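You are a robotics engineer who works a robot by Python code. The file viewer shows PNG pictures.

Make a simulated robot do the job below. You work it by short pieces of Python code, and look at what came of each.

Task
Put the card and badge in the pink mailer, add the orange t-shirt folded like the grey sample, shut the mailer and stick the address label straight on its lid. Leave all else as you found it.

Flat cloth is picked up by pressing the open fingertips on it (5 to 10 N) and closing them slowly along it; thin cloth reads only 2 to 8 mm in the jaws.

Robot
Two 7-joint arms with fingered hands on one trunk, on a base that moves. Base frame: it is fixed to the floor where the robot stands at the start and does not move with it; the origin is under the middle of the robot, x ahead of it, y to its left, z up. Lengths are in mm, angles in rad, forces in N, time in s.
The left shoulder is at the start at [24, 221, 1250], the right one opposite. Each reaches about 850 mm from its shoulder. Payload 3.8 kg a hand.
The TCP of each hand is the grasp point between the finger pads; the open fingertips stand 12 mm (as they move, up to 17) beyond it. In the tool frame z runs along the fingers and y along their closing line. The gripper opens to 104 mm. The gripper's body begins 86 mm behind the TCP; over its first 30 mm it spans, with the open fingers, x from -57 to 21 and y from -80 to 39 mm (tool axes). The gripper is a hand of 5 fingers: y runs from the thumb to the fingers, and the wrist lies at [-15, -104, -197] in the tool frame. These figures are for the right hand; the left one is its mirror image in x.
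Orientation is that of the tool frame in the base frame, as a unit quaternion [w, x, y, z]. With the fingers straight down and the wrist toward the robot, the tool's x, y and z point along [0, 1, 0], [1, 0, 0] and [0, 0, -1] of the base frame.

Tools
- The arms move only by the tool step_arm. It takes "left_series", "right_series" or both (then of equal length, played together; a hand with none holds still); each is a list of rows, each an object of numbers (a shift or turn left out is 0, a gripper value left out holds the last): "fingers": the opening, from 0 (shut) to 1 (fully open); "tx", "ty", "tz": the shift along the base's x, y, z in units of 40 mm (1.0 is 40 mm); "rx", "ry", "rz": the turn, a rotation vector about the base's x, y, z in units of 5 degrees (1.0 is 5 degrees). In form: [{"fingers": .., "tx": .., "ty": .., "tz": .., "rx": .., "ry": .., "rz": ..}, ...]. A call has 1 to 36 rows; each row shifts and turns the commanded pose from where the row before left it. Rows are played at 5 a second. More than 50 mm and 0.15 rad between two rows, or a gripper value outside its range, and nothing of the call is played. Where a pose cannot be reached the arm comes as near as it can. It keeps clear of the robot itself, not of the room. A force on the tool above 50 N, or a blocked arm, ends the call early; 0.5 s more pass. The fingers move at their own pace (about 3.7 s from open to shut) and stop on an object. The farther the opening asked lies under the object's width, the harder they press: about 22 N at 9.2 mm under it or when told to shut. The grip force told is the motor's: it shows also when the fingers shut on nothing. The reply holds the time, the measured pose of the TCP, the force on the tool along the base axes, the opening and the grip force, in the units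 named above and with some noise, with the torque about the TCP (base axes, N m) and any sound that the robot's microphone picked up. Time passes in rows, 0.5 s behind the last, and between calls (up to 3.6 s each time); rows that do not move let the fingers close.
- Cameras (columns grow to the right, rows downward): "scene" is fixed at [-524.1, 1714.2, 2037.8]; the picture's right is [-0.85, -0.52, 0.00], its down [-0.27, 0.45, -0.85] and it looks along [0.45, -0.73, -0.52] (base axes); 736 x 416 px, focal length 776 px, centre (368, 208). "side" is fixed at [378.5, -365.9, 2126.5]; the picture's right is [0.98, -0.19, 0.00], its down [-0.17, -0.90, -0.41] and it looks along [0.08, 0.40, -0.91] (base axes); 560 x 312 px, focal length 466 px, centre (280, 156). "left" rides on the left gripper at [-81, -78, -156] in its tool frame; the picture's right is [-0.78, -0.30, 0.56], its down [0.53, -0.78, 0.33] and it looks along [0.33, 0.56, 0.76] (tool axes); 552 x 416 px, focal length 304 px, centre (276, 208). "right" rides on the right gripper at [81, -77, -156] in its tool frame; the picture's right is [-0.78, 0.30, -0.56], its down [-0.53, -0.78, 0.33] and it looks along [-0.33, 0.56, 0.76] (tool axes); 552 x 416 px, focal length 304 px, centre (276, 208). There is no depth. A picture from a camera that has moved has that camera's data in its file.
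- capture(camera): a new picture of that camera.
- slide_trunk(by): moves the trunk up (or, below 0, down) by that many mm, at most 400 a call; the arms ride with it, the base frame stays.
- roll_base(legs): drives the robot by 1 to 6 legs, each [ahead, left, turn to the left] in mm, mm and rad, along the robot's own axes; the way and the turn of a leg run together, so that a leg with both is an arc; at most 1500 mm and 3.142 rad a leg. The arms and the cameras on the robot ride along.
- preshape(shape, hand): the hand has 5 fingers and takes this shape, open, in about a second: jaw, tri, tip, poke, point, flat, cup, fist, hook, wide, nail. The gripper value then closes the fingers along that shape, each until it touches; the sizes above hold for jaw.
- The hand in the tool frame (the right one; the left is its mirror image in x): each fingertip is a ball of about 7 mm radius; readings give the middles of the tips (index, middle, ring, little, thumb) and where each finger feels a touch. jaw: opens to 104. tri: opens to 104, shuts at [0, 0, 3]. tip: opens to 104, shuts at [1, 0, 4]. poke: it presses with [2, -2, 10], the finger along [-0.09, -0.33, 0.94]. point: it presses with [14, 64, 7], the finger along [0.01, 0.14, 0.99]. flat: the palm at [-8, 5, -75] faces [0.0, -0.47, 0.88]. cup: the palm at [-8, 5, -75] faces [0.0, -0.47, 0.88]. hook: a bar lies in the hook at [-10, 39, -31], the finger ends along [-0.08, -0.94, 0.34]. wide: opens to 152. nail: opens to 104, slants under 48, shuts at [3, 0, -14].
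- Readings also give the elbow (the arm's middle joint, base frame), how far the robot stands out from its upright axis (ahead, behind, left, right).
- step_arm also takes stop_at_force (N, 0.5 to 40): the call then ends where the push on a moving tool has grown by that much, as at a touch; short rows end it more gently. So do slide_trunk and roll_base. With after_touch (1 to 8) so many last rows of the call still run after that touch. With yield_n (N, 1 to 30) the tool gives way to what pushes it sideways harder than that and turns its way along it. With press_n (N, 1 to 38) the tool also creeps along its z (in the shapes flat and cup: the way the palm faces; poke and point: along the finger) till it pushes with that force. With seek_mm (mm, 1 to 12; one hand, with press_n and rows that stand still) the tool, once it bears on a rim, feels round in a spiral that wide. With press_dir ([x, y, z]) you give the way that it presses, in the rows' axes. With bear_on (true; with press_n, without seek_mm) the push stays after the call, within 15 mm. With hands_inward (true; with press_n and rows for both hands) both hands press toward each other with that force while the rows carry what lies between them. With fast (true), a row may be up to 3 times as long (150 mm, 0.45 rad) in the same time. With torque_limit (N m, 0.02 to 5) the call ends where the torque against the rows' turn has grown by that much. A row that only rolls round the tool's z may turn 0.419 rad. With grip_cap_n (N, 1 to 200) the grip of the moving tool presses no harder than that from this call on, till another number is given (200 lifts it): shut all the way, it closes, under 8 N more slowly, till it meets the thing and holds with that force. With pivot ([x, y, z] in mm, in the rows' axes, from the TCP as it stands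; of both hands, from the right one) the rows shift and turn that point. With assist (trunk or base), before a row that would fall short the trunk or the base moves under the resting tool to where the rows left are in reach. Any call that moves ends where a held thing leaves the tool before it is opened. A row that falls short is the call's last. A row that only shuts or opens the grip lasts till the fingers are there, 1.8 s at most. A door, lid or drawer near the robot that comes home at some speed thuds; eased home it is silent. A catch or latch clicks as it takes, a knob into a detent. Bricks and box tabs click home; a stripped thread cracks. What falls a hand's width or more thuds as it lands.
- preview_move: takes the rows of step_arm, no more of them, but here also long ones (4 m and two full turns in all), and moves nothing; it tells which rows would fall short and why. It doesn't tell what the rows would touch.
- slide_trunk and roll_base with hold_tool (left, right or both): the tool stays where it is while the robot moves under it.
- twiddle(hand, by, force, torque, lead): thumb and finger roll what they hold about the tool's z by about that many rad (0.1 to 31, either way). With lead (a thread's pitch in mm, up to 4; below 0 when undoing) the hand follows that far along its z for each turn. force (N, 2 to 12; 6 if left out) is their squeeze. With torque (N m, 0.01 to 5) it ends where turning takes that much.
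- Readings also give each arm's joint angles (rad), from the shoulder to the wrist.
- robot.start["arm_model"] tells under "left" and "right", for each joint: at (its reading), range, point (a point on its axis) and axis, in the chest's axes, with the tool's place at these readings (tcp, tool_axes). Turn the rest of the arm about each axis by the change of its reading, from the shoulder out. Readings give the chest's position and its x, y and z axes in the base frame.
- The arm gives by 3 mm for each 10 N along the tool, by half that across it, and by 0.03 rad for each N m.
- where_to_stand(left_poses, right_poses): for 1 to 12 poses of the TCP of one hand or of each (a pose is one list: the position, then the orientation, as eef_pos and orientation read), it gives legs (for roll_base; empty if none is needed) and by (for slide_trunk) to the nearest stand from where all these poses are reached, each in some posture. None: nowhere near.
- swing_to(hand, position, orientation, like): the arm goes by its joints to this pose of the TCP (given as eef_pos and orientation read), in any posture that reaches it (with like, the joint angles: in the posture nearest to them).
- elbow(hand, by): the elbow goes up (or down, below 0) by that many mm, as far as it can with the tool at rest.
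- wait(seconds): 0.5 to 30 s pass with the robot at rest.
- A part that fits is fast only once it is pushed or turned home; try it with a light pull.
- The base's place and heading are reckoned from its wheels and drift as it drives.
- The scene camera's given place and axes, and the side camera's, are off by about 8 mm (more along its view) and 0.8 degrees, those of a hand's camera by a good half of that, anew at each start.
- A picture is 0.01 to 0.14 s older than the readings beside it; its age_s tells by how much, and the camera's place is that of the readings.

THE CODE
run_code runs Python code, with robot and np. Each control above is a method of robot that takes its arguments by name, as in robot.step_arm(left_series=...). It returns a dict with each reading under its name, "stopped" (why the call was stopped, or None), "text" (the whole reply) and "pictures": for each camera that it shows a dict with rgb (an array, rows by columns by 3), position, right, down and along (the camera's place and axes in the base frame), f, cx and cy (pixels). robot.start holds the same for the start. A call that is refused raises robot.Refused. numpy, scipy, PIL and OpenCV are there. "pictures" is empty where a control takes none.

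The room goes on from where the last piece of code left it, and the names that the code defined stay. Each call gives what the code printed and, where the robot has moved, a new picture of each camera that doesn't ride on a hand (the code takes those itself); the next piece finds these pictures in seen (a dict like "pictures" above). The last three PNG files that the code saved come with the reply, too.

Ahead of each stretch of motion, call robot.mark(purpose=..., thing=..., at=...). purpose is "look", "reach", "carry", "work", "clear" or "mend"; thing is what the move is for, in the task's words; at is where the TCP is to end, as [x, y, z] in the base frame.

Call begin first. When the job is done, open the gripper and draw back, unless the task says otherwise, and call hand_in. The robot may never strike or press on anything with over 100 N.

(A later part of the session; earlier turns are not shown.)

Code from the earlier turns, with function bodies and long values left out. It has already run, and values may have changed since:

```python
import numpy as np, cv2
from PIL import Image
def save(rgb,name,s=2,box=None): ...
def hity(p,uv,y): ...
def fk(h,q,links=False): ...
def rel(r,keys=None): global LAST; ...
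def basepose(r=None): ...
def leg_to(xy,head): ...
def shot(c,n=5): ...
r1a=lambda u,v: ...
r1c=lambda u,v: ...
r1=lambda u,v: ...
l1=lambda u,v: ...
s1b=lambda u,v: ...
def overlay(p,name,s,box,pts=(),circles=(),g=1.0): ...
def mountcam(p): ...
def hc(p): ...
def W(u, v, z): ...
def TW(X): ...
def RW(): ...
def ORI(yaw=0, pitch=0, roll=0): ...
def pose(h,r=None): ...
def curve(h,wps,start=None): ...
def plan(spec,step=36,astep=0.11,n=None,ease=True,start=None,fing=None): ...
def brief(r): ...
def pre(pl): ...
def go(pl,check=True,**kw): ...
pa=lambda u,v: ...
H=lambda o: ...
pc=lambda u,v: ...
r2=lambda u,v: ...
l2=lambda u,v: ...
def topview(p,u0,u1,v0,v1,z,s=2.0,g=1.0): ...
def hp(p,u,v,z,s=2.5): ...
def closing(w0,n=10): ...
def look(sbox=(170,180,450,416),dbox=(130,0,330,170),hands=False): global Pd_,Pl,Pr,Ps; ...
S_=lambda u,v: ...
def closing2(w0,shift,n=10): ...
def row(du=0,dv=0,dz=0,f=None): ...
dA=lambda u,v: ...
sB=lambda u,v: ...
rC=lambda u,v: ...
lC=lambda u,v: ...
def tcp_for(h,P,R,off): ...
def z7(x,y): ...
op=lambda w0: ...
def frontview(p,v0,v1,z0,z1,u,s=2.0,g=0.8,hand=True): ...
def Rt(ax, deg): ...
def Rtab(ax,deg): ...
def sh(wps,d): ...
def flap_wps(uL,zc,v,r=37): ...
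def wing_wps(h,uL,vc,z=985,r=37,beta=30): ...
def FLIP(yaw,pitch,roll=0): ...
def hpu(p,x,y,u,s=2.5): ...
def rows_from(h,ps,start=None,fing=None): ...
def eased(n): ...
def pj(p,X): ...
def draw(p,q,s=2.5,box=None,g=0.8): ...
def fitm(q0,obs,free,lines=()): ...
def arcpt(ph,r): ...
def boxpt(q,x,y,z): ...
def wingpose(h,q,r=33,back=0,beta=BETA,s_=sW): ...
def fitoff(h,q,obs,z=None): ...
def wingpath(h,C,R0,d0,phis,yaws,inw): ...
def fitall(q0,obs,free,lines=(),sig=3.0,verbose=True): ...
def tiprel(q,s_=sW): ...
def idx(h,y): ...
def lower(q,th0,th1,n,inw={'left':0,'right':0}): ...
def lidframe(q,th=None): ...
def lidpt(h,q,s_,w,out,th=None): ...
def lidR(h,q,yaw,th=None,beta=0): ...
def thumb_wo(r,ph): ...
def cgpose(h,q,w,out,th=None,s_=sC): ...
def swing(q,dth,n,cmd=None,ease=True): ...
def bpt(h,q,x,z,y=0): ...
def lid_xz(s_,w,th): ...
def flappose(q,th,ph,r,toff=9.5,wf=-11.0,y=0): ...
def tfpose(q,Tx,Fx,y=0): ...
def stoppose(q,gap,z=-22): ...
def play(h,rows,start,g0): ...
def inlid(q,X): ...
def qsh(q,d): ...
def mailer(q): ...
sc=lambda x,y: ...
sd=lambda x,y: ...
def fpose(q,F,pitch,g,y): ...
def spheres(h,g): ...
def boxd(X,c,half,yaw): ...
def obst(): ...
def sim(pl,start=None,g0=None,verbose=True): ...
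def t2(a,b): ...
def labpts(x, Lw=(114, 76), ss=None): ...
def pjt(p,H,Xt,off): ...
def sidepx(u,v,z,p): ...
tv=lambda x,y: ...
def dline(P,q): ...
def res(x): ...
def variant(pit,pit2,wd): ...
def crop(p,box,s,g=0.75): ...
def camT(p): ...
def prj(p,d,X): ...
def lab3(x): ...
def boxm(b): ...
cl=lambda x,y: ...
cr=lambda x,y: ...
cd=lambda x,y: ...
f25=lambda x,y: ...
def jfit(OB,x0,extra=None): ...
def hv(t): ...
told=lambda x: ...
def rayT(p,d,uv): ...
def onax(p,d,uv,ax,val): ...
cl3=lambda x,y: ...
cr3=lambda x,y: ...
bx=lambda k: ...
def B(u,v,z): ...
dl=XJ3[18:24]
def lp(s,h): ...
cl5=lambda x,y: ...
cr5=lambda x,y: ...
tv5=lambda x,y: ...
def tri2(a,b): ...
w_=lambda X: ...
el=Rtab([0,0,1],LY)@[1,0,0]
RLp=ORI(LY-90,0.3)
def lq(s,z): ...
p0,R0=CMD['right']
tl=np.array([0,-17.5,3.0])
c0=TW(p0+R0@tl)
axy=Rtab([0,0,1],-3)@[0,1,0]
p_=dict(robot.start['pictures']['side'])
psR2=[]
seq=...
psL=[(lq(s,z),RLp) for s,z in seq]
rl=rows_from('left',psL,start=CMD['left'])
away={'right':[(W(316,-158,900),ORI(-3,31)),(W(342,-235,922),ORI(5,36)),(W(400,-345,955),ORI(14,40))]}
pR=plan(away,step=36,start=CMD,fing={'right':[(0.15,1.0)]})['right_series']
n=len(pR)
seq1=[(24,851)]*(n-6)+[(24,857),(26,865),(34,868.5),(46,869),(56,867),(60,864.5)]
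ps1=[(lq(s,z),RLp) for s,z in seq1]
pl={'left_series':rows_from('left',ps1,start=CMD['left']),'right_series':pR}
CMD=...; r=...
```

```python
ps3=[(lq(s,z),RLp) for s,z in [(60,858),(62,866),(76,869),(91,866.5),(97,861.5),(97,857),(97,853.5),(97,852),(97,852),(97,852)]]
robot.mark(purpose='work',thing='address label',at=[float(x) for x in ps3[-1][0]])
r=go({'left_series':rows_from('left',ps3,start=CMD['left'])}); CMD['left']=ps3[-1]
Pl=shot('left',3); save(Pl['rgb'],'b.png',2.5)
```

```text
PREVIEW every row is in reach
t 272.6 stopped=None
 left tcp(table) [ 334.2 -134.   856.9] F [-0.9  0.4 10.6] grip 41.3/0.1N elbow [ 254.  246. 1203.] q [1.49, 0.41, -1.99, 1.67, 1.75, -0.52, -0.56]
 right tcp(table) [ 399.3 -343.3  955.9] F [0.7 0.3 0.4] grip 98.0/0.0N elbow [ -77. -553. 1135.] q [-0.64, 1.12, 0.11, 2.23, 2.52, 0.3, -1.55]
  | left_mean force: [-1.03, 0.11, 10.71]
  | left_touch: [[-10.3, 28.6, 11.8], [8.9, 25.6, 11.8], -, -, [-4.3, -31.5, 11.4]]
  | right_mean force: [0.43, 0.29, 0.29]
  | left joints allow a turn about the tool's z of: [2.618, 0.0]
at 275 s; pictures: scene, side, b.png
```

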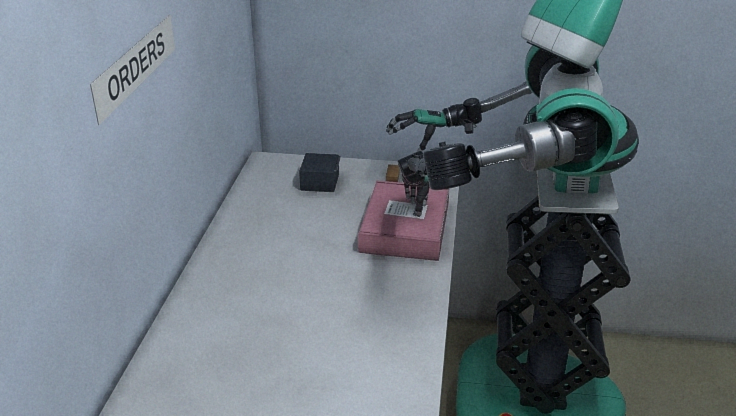

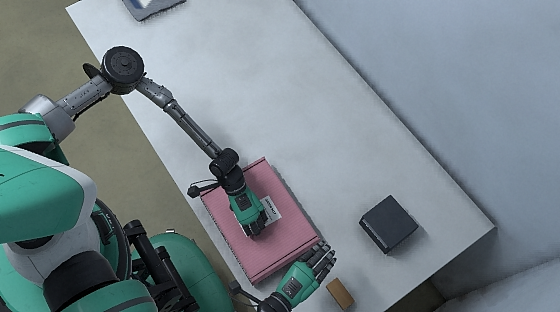

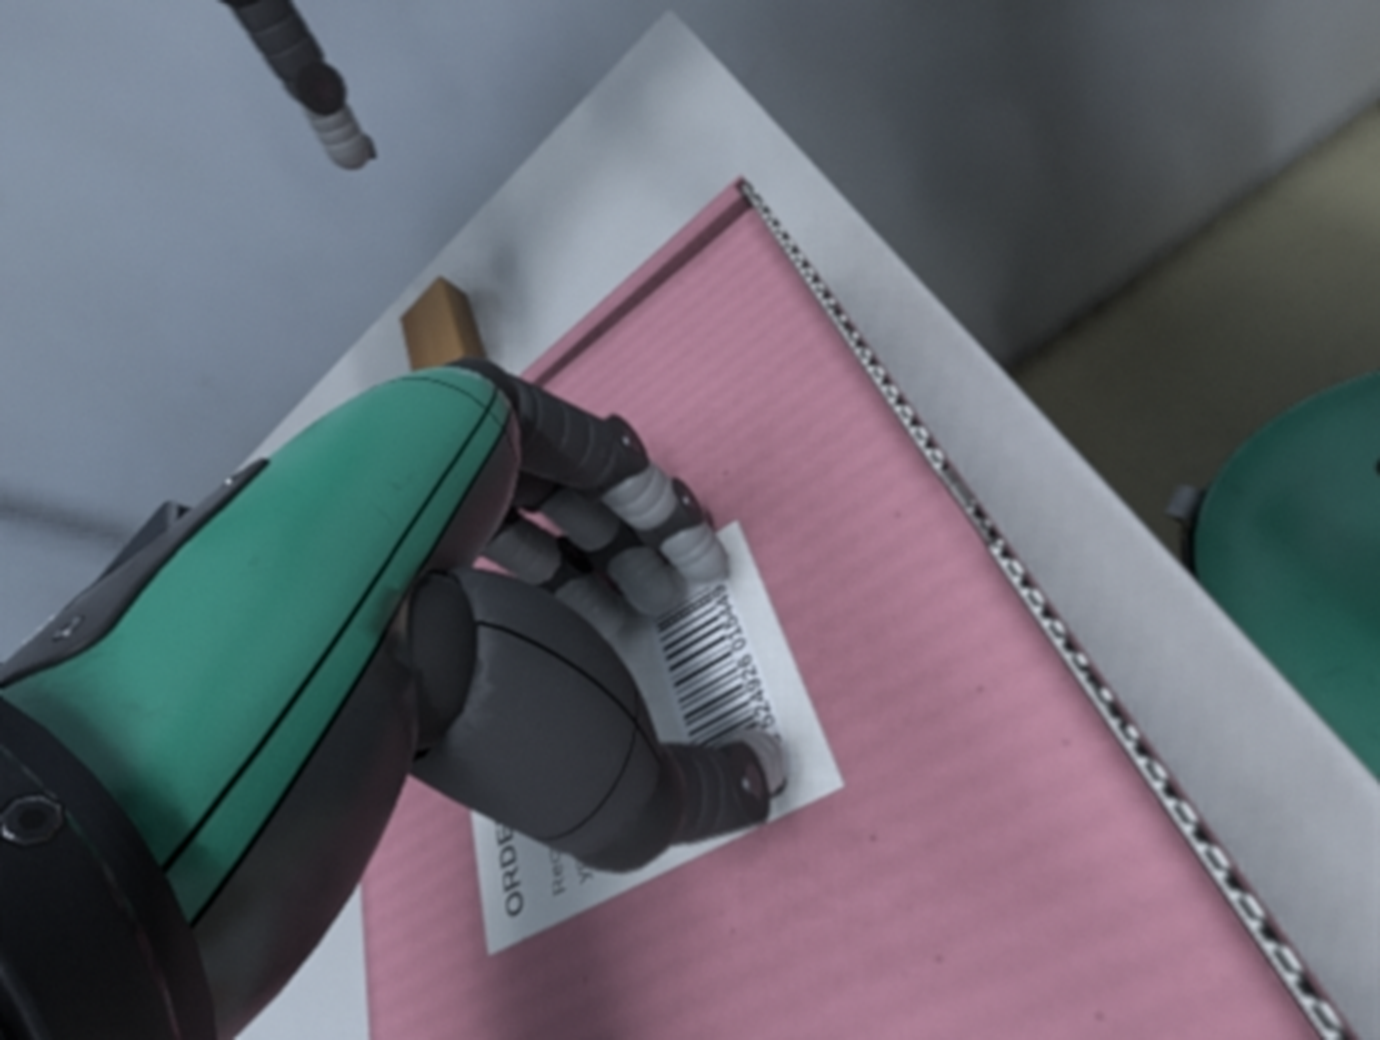

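```python
Pd_=shot('side',4); a1=topview(Pd_,200,600,-380,80,845,s=2.0,g=0.8); a0=topview(p_,200,600,-380,80,845,s=2.0,g=0.8)
o=Image.new('RGB',(a0.width*2,a0.height)); o.paste(a0,(0,0)); o.paste(a1,(a0.width,0)); o.save('a.png')
```

```text
at 278 s; pictures: a.png
```

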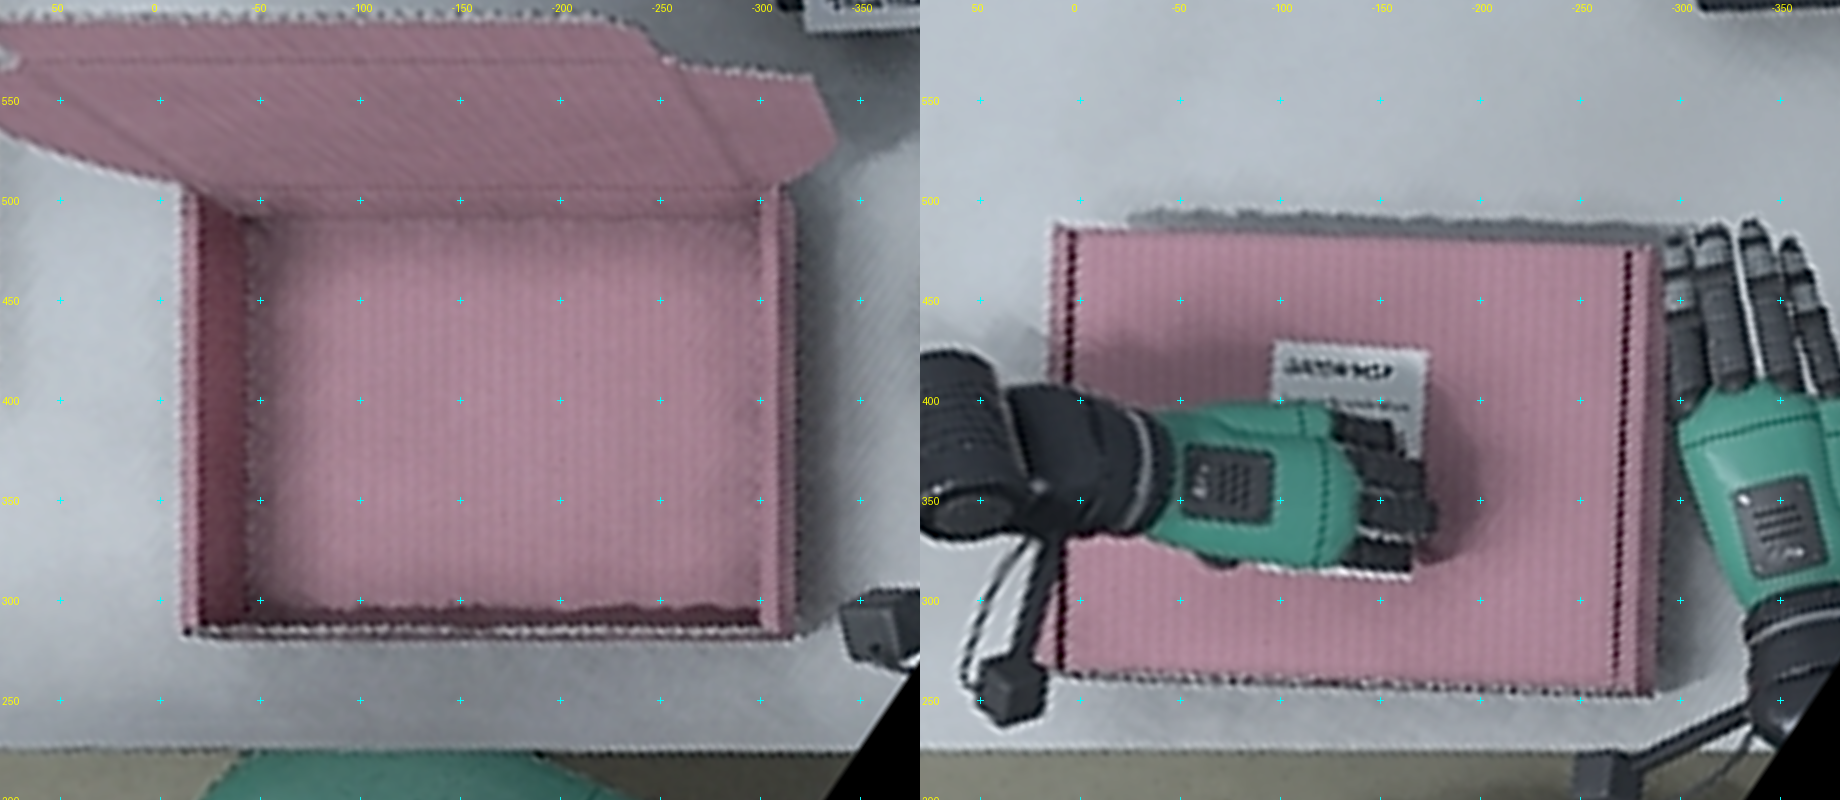

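```python
aw={'left':[(W(334,-132,880),RLp),(W(350,-70,930),ORI(-82,5)),(W(385,70,975),ORI(-62,14))]}
pl=plan(aw,step=36,start=CMD,fing={'left':[(0.25,1.0)]})
sim(pl,start=CMD)
robot.mark(purpose='clear',thing='address label',at=[float(x) for x in aw['left'][-1][0]])
r=go(pl)
Pl,Pd_,Ps=shot('left',4),shot('side',8),shot('scene',4)
topview(Pd_,230,510,-310,40,845,s=3.6,g=0.8).save('a.png'); save(Pl['rgb'],'b.png',2.5)
crop(Ps,(280,140,480,280),6,0.8).save('c.png')
```

```text
0 | l [334.0, -133.0, 869.0] g 41 mailer 7(#0) | r [400.0, -345.0, 955.0] g 98 mailer 88(#12) | hh 154
 1 | l [336.0, -122.0, 898.0] g 41 mailer 36(#0) | r [400.0, -345.0, 955.0] g 98 mailer 88(#12) | hh 158
 2 | l [344.0, -95.0, 917.0] g 47 mailer 54(#12) | r [400.0, -345.0, 955.0] g 98 mailer 88(#12) | hh 180
 3 | l [351.0, -65.0, 933.0] g 52 mailer 68(#12) | r [400.0, -345.0, 955.0] g 98 mailer 88(#12) | hh 209
 4 | l [359.0, -34.0, 947.0] g 58 mailer 81(#12) | r [400.0, -345.0, 955.0] g 98 mailer 88(#12) | hh 237
 5 | l [367.0, -2.0, 959.0] g 64 mailer 93(#12) | r [400.0, -345.0, 955.0] g 98 mailer 88(#12) | hh 264
 6 | l [375.0, 30.0, 969.0] g 69 mailer 111(#12) | r [400.0, -345.0, 955.0] g 98 mailer 88(#12) | hh 293
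 7 | l [382.0, 57.0, 973.0] g 75 mailer 122(#0) | r [400.0, -345.0, 955.0] g 98 mailer 88(#12) | hh 318
 8 | l [385.0, 70.0, 975.0] g 80 mailer 125(#0) | r [400.0, -345.0, 955.0] g 98 mailer 88(#12) | hh 330
PREVIEW every row is in reach
t 281.7 stopped=None
 left tcp(table) [384.7  70.1 974.4] F [-0.3 -0.1 -0.3] grip 94.5/0.2N elbow [  98.  421. 1244.] q [1.66, 1.25, -1.95, 2.07, 1.88, -0.43, -0.58]
 right tcp(table) [ 399.8 -343.6  955.5] F [0.4 0.1 0.2] grip 98.0/0.1N elbow [ -77. -553. 1135.] q [-0.64, 1.12, 0.12, 2.23, 2.52, 0.3, -1.55]
  | left joints allow a turn about the tool's z of: [2.967, 0.0]
at 291 s; pictures: scene, side, a.png, b.png, c.png
```

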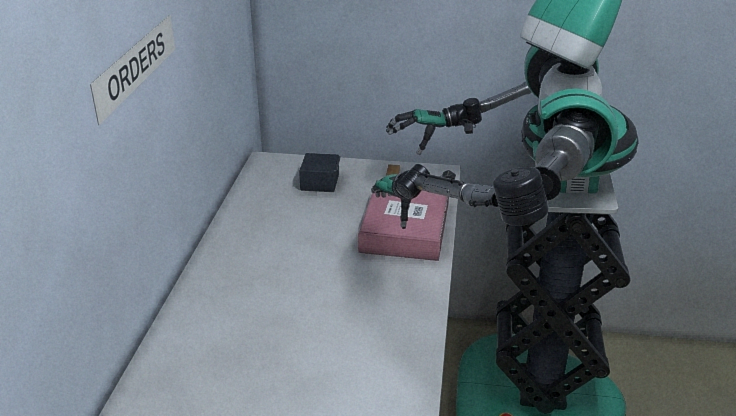

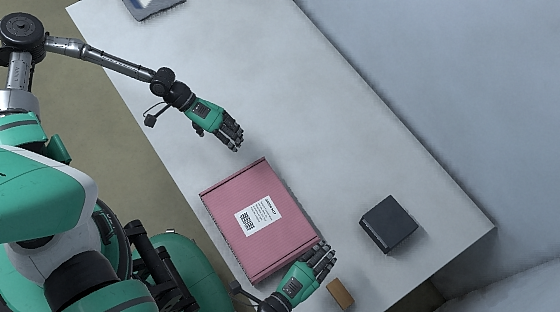

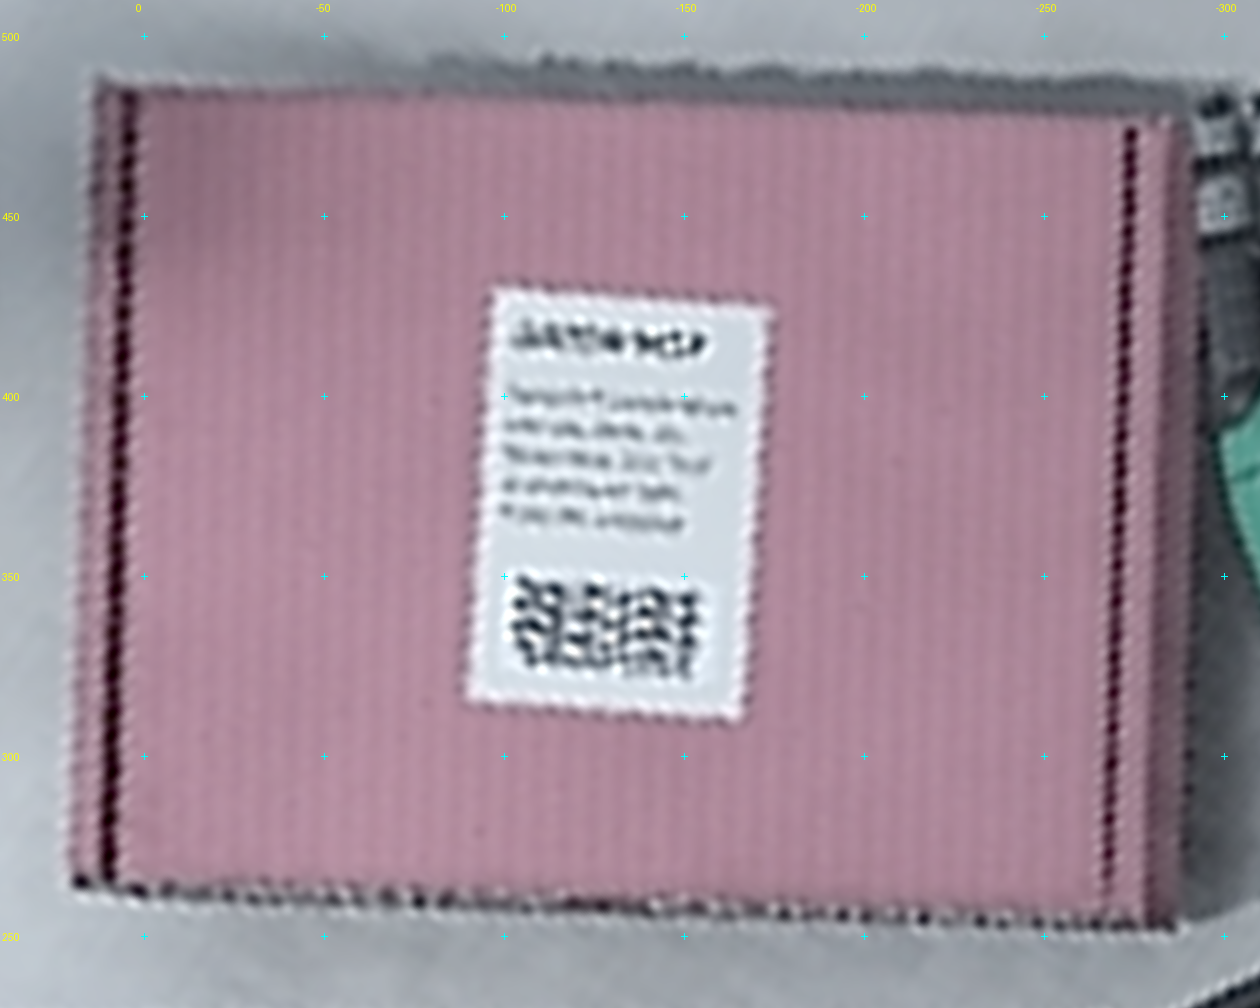

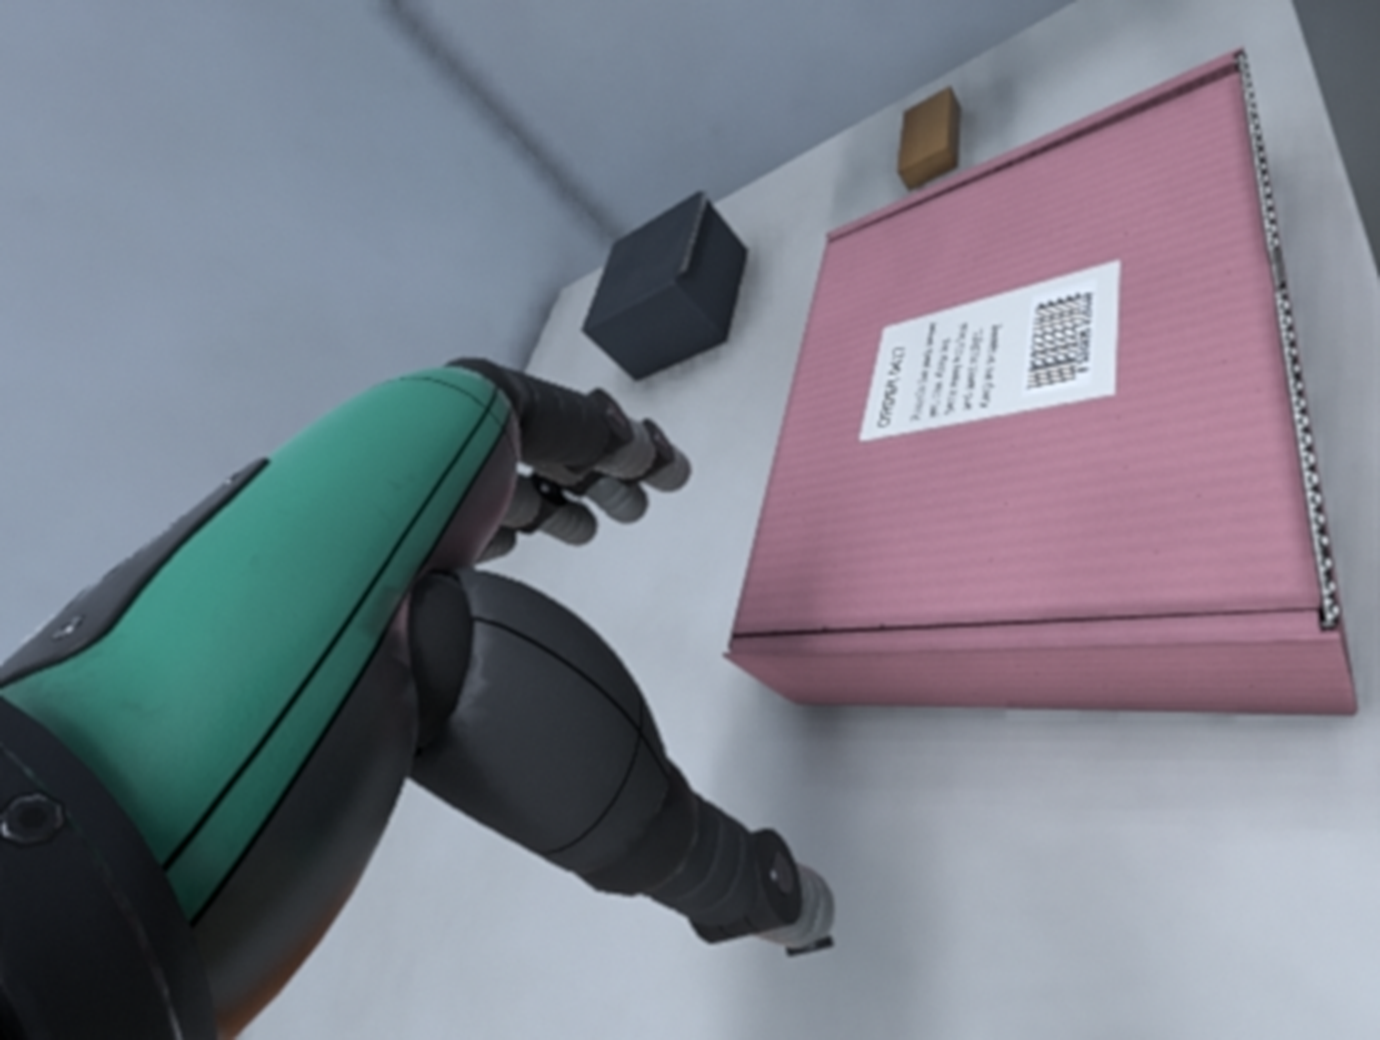

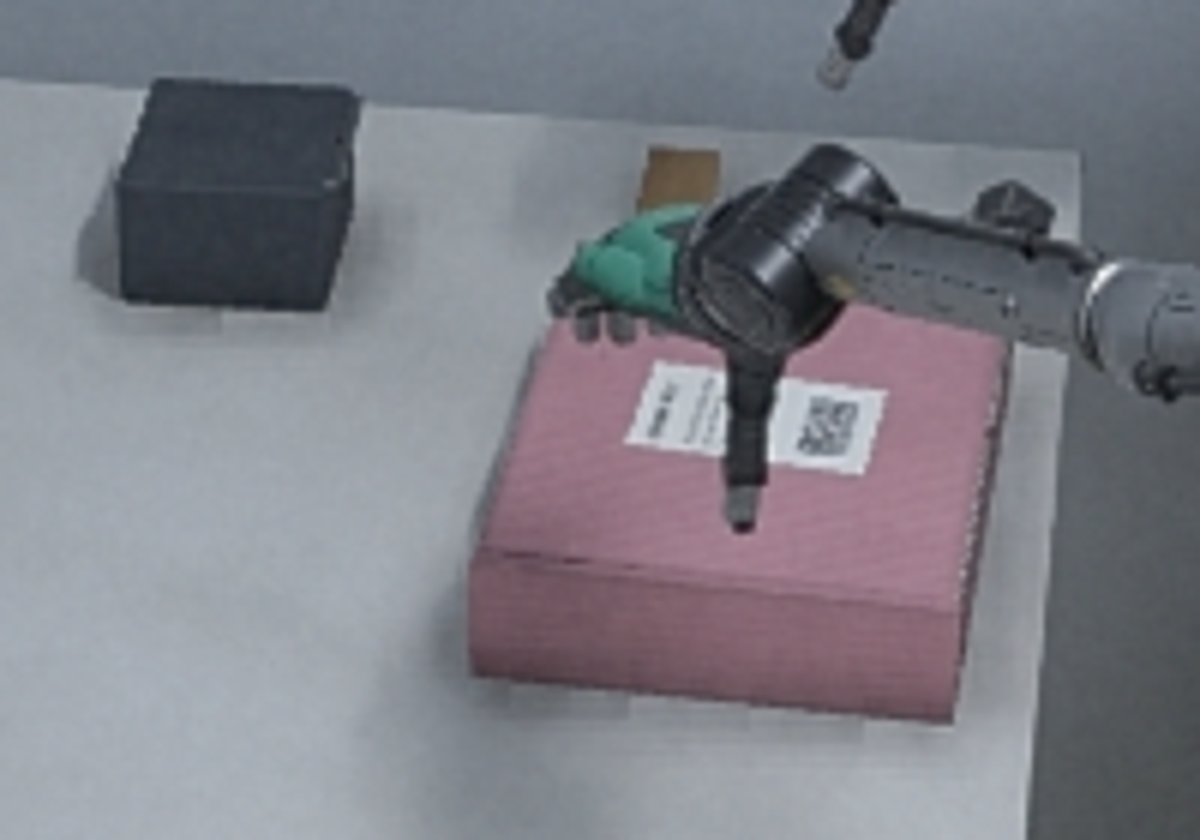

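```python
z6=np.zeros(6)
pt=lambda xy,z=844:onax(Pl,dl,f25(*xy),2,z)
FLp,FRp,NRp,NLp=[pt(xy,843.5) for xy in((860,441),(884,327),(1121,261),(1115,394))]
ang=lambda e:np.degrees(np.arctan2(e[1],e[0]))
print('label sides',ang(FLp-NLp).round(1),ang(FRp-NRp).round(1),'ends',(ang(FLp-FRp)-90).round(1),(ang(NLp-NRp)-90).round(1))
print('box sides',ang(pt((735,636))-pt((1315,609))).round(1),'back',(ang(pt((725,656))-pt((828,234)))-90).round(1),'front',(ang(pt((1331,625))-pt((1242,55)))-90).round(1))
s0=robot.start['pictures']; 
o=Image.new('RGB',(736*2,416+412)); o.paste(Image.fromarray(s0['scene']['rgb']),(0,0)); o.paste(Image.fromarray(np.uint8(Ps['rgb'])),(736,0))
o.paste(Image.fromarray(s0['side']['rgb']).resize((736,410)),(0,416)); o.paste(Image.fromarray(np.uint8(Pd_['rgb'])).resize((736,410)),(736,416)); o.save('a.png')
```

```text
label sides -4.7 -5.5 ends -3.2 -4.3
box sides -1.9 back -1.5 front -2.1
at 291 s; pictures: a.png
```

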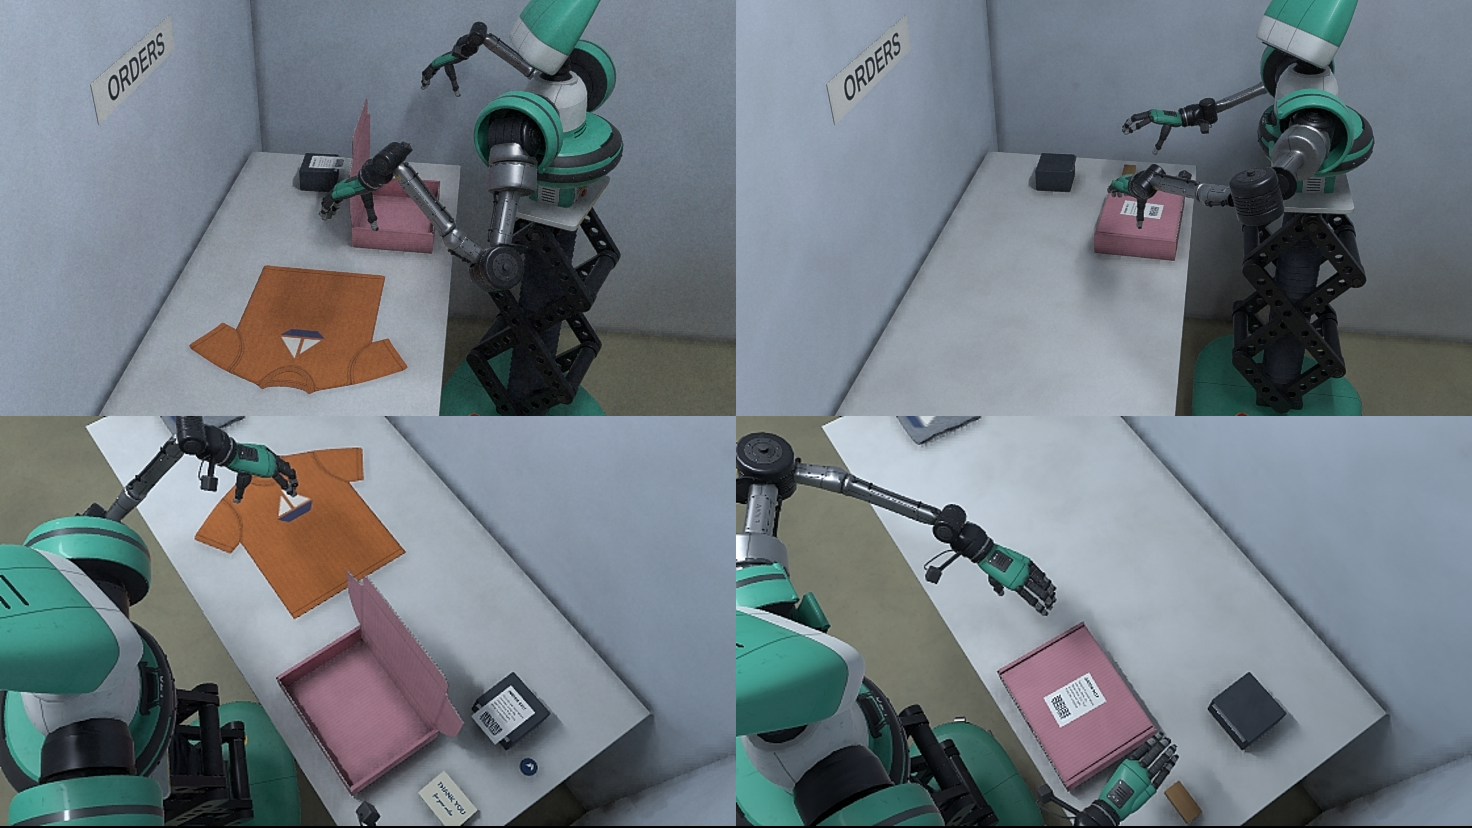

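Request:
hand_in()

```text
Handed in.
```

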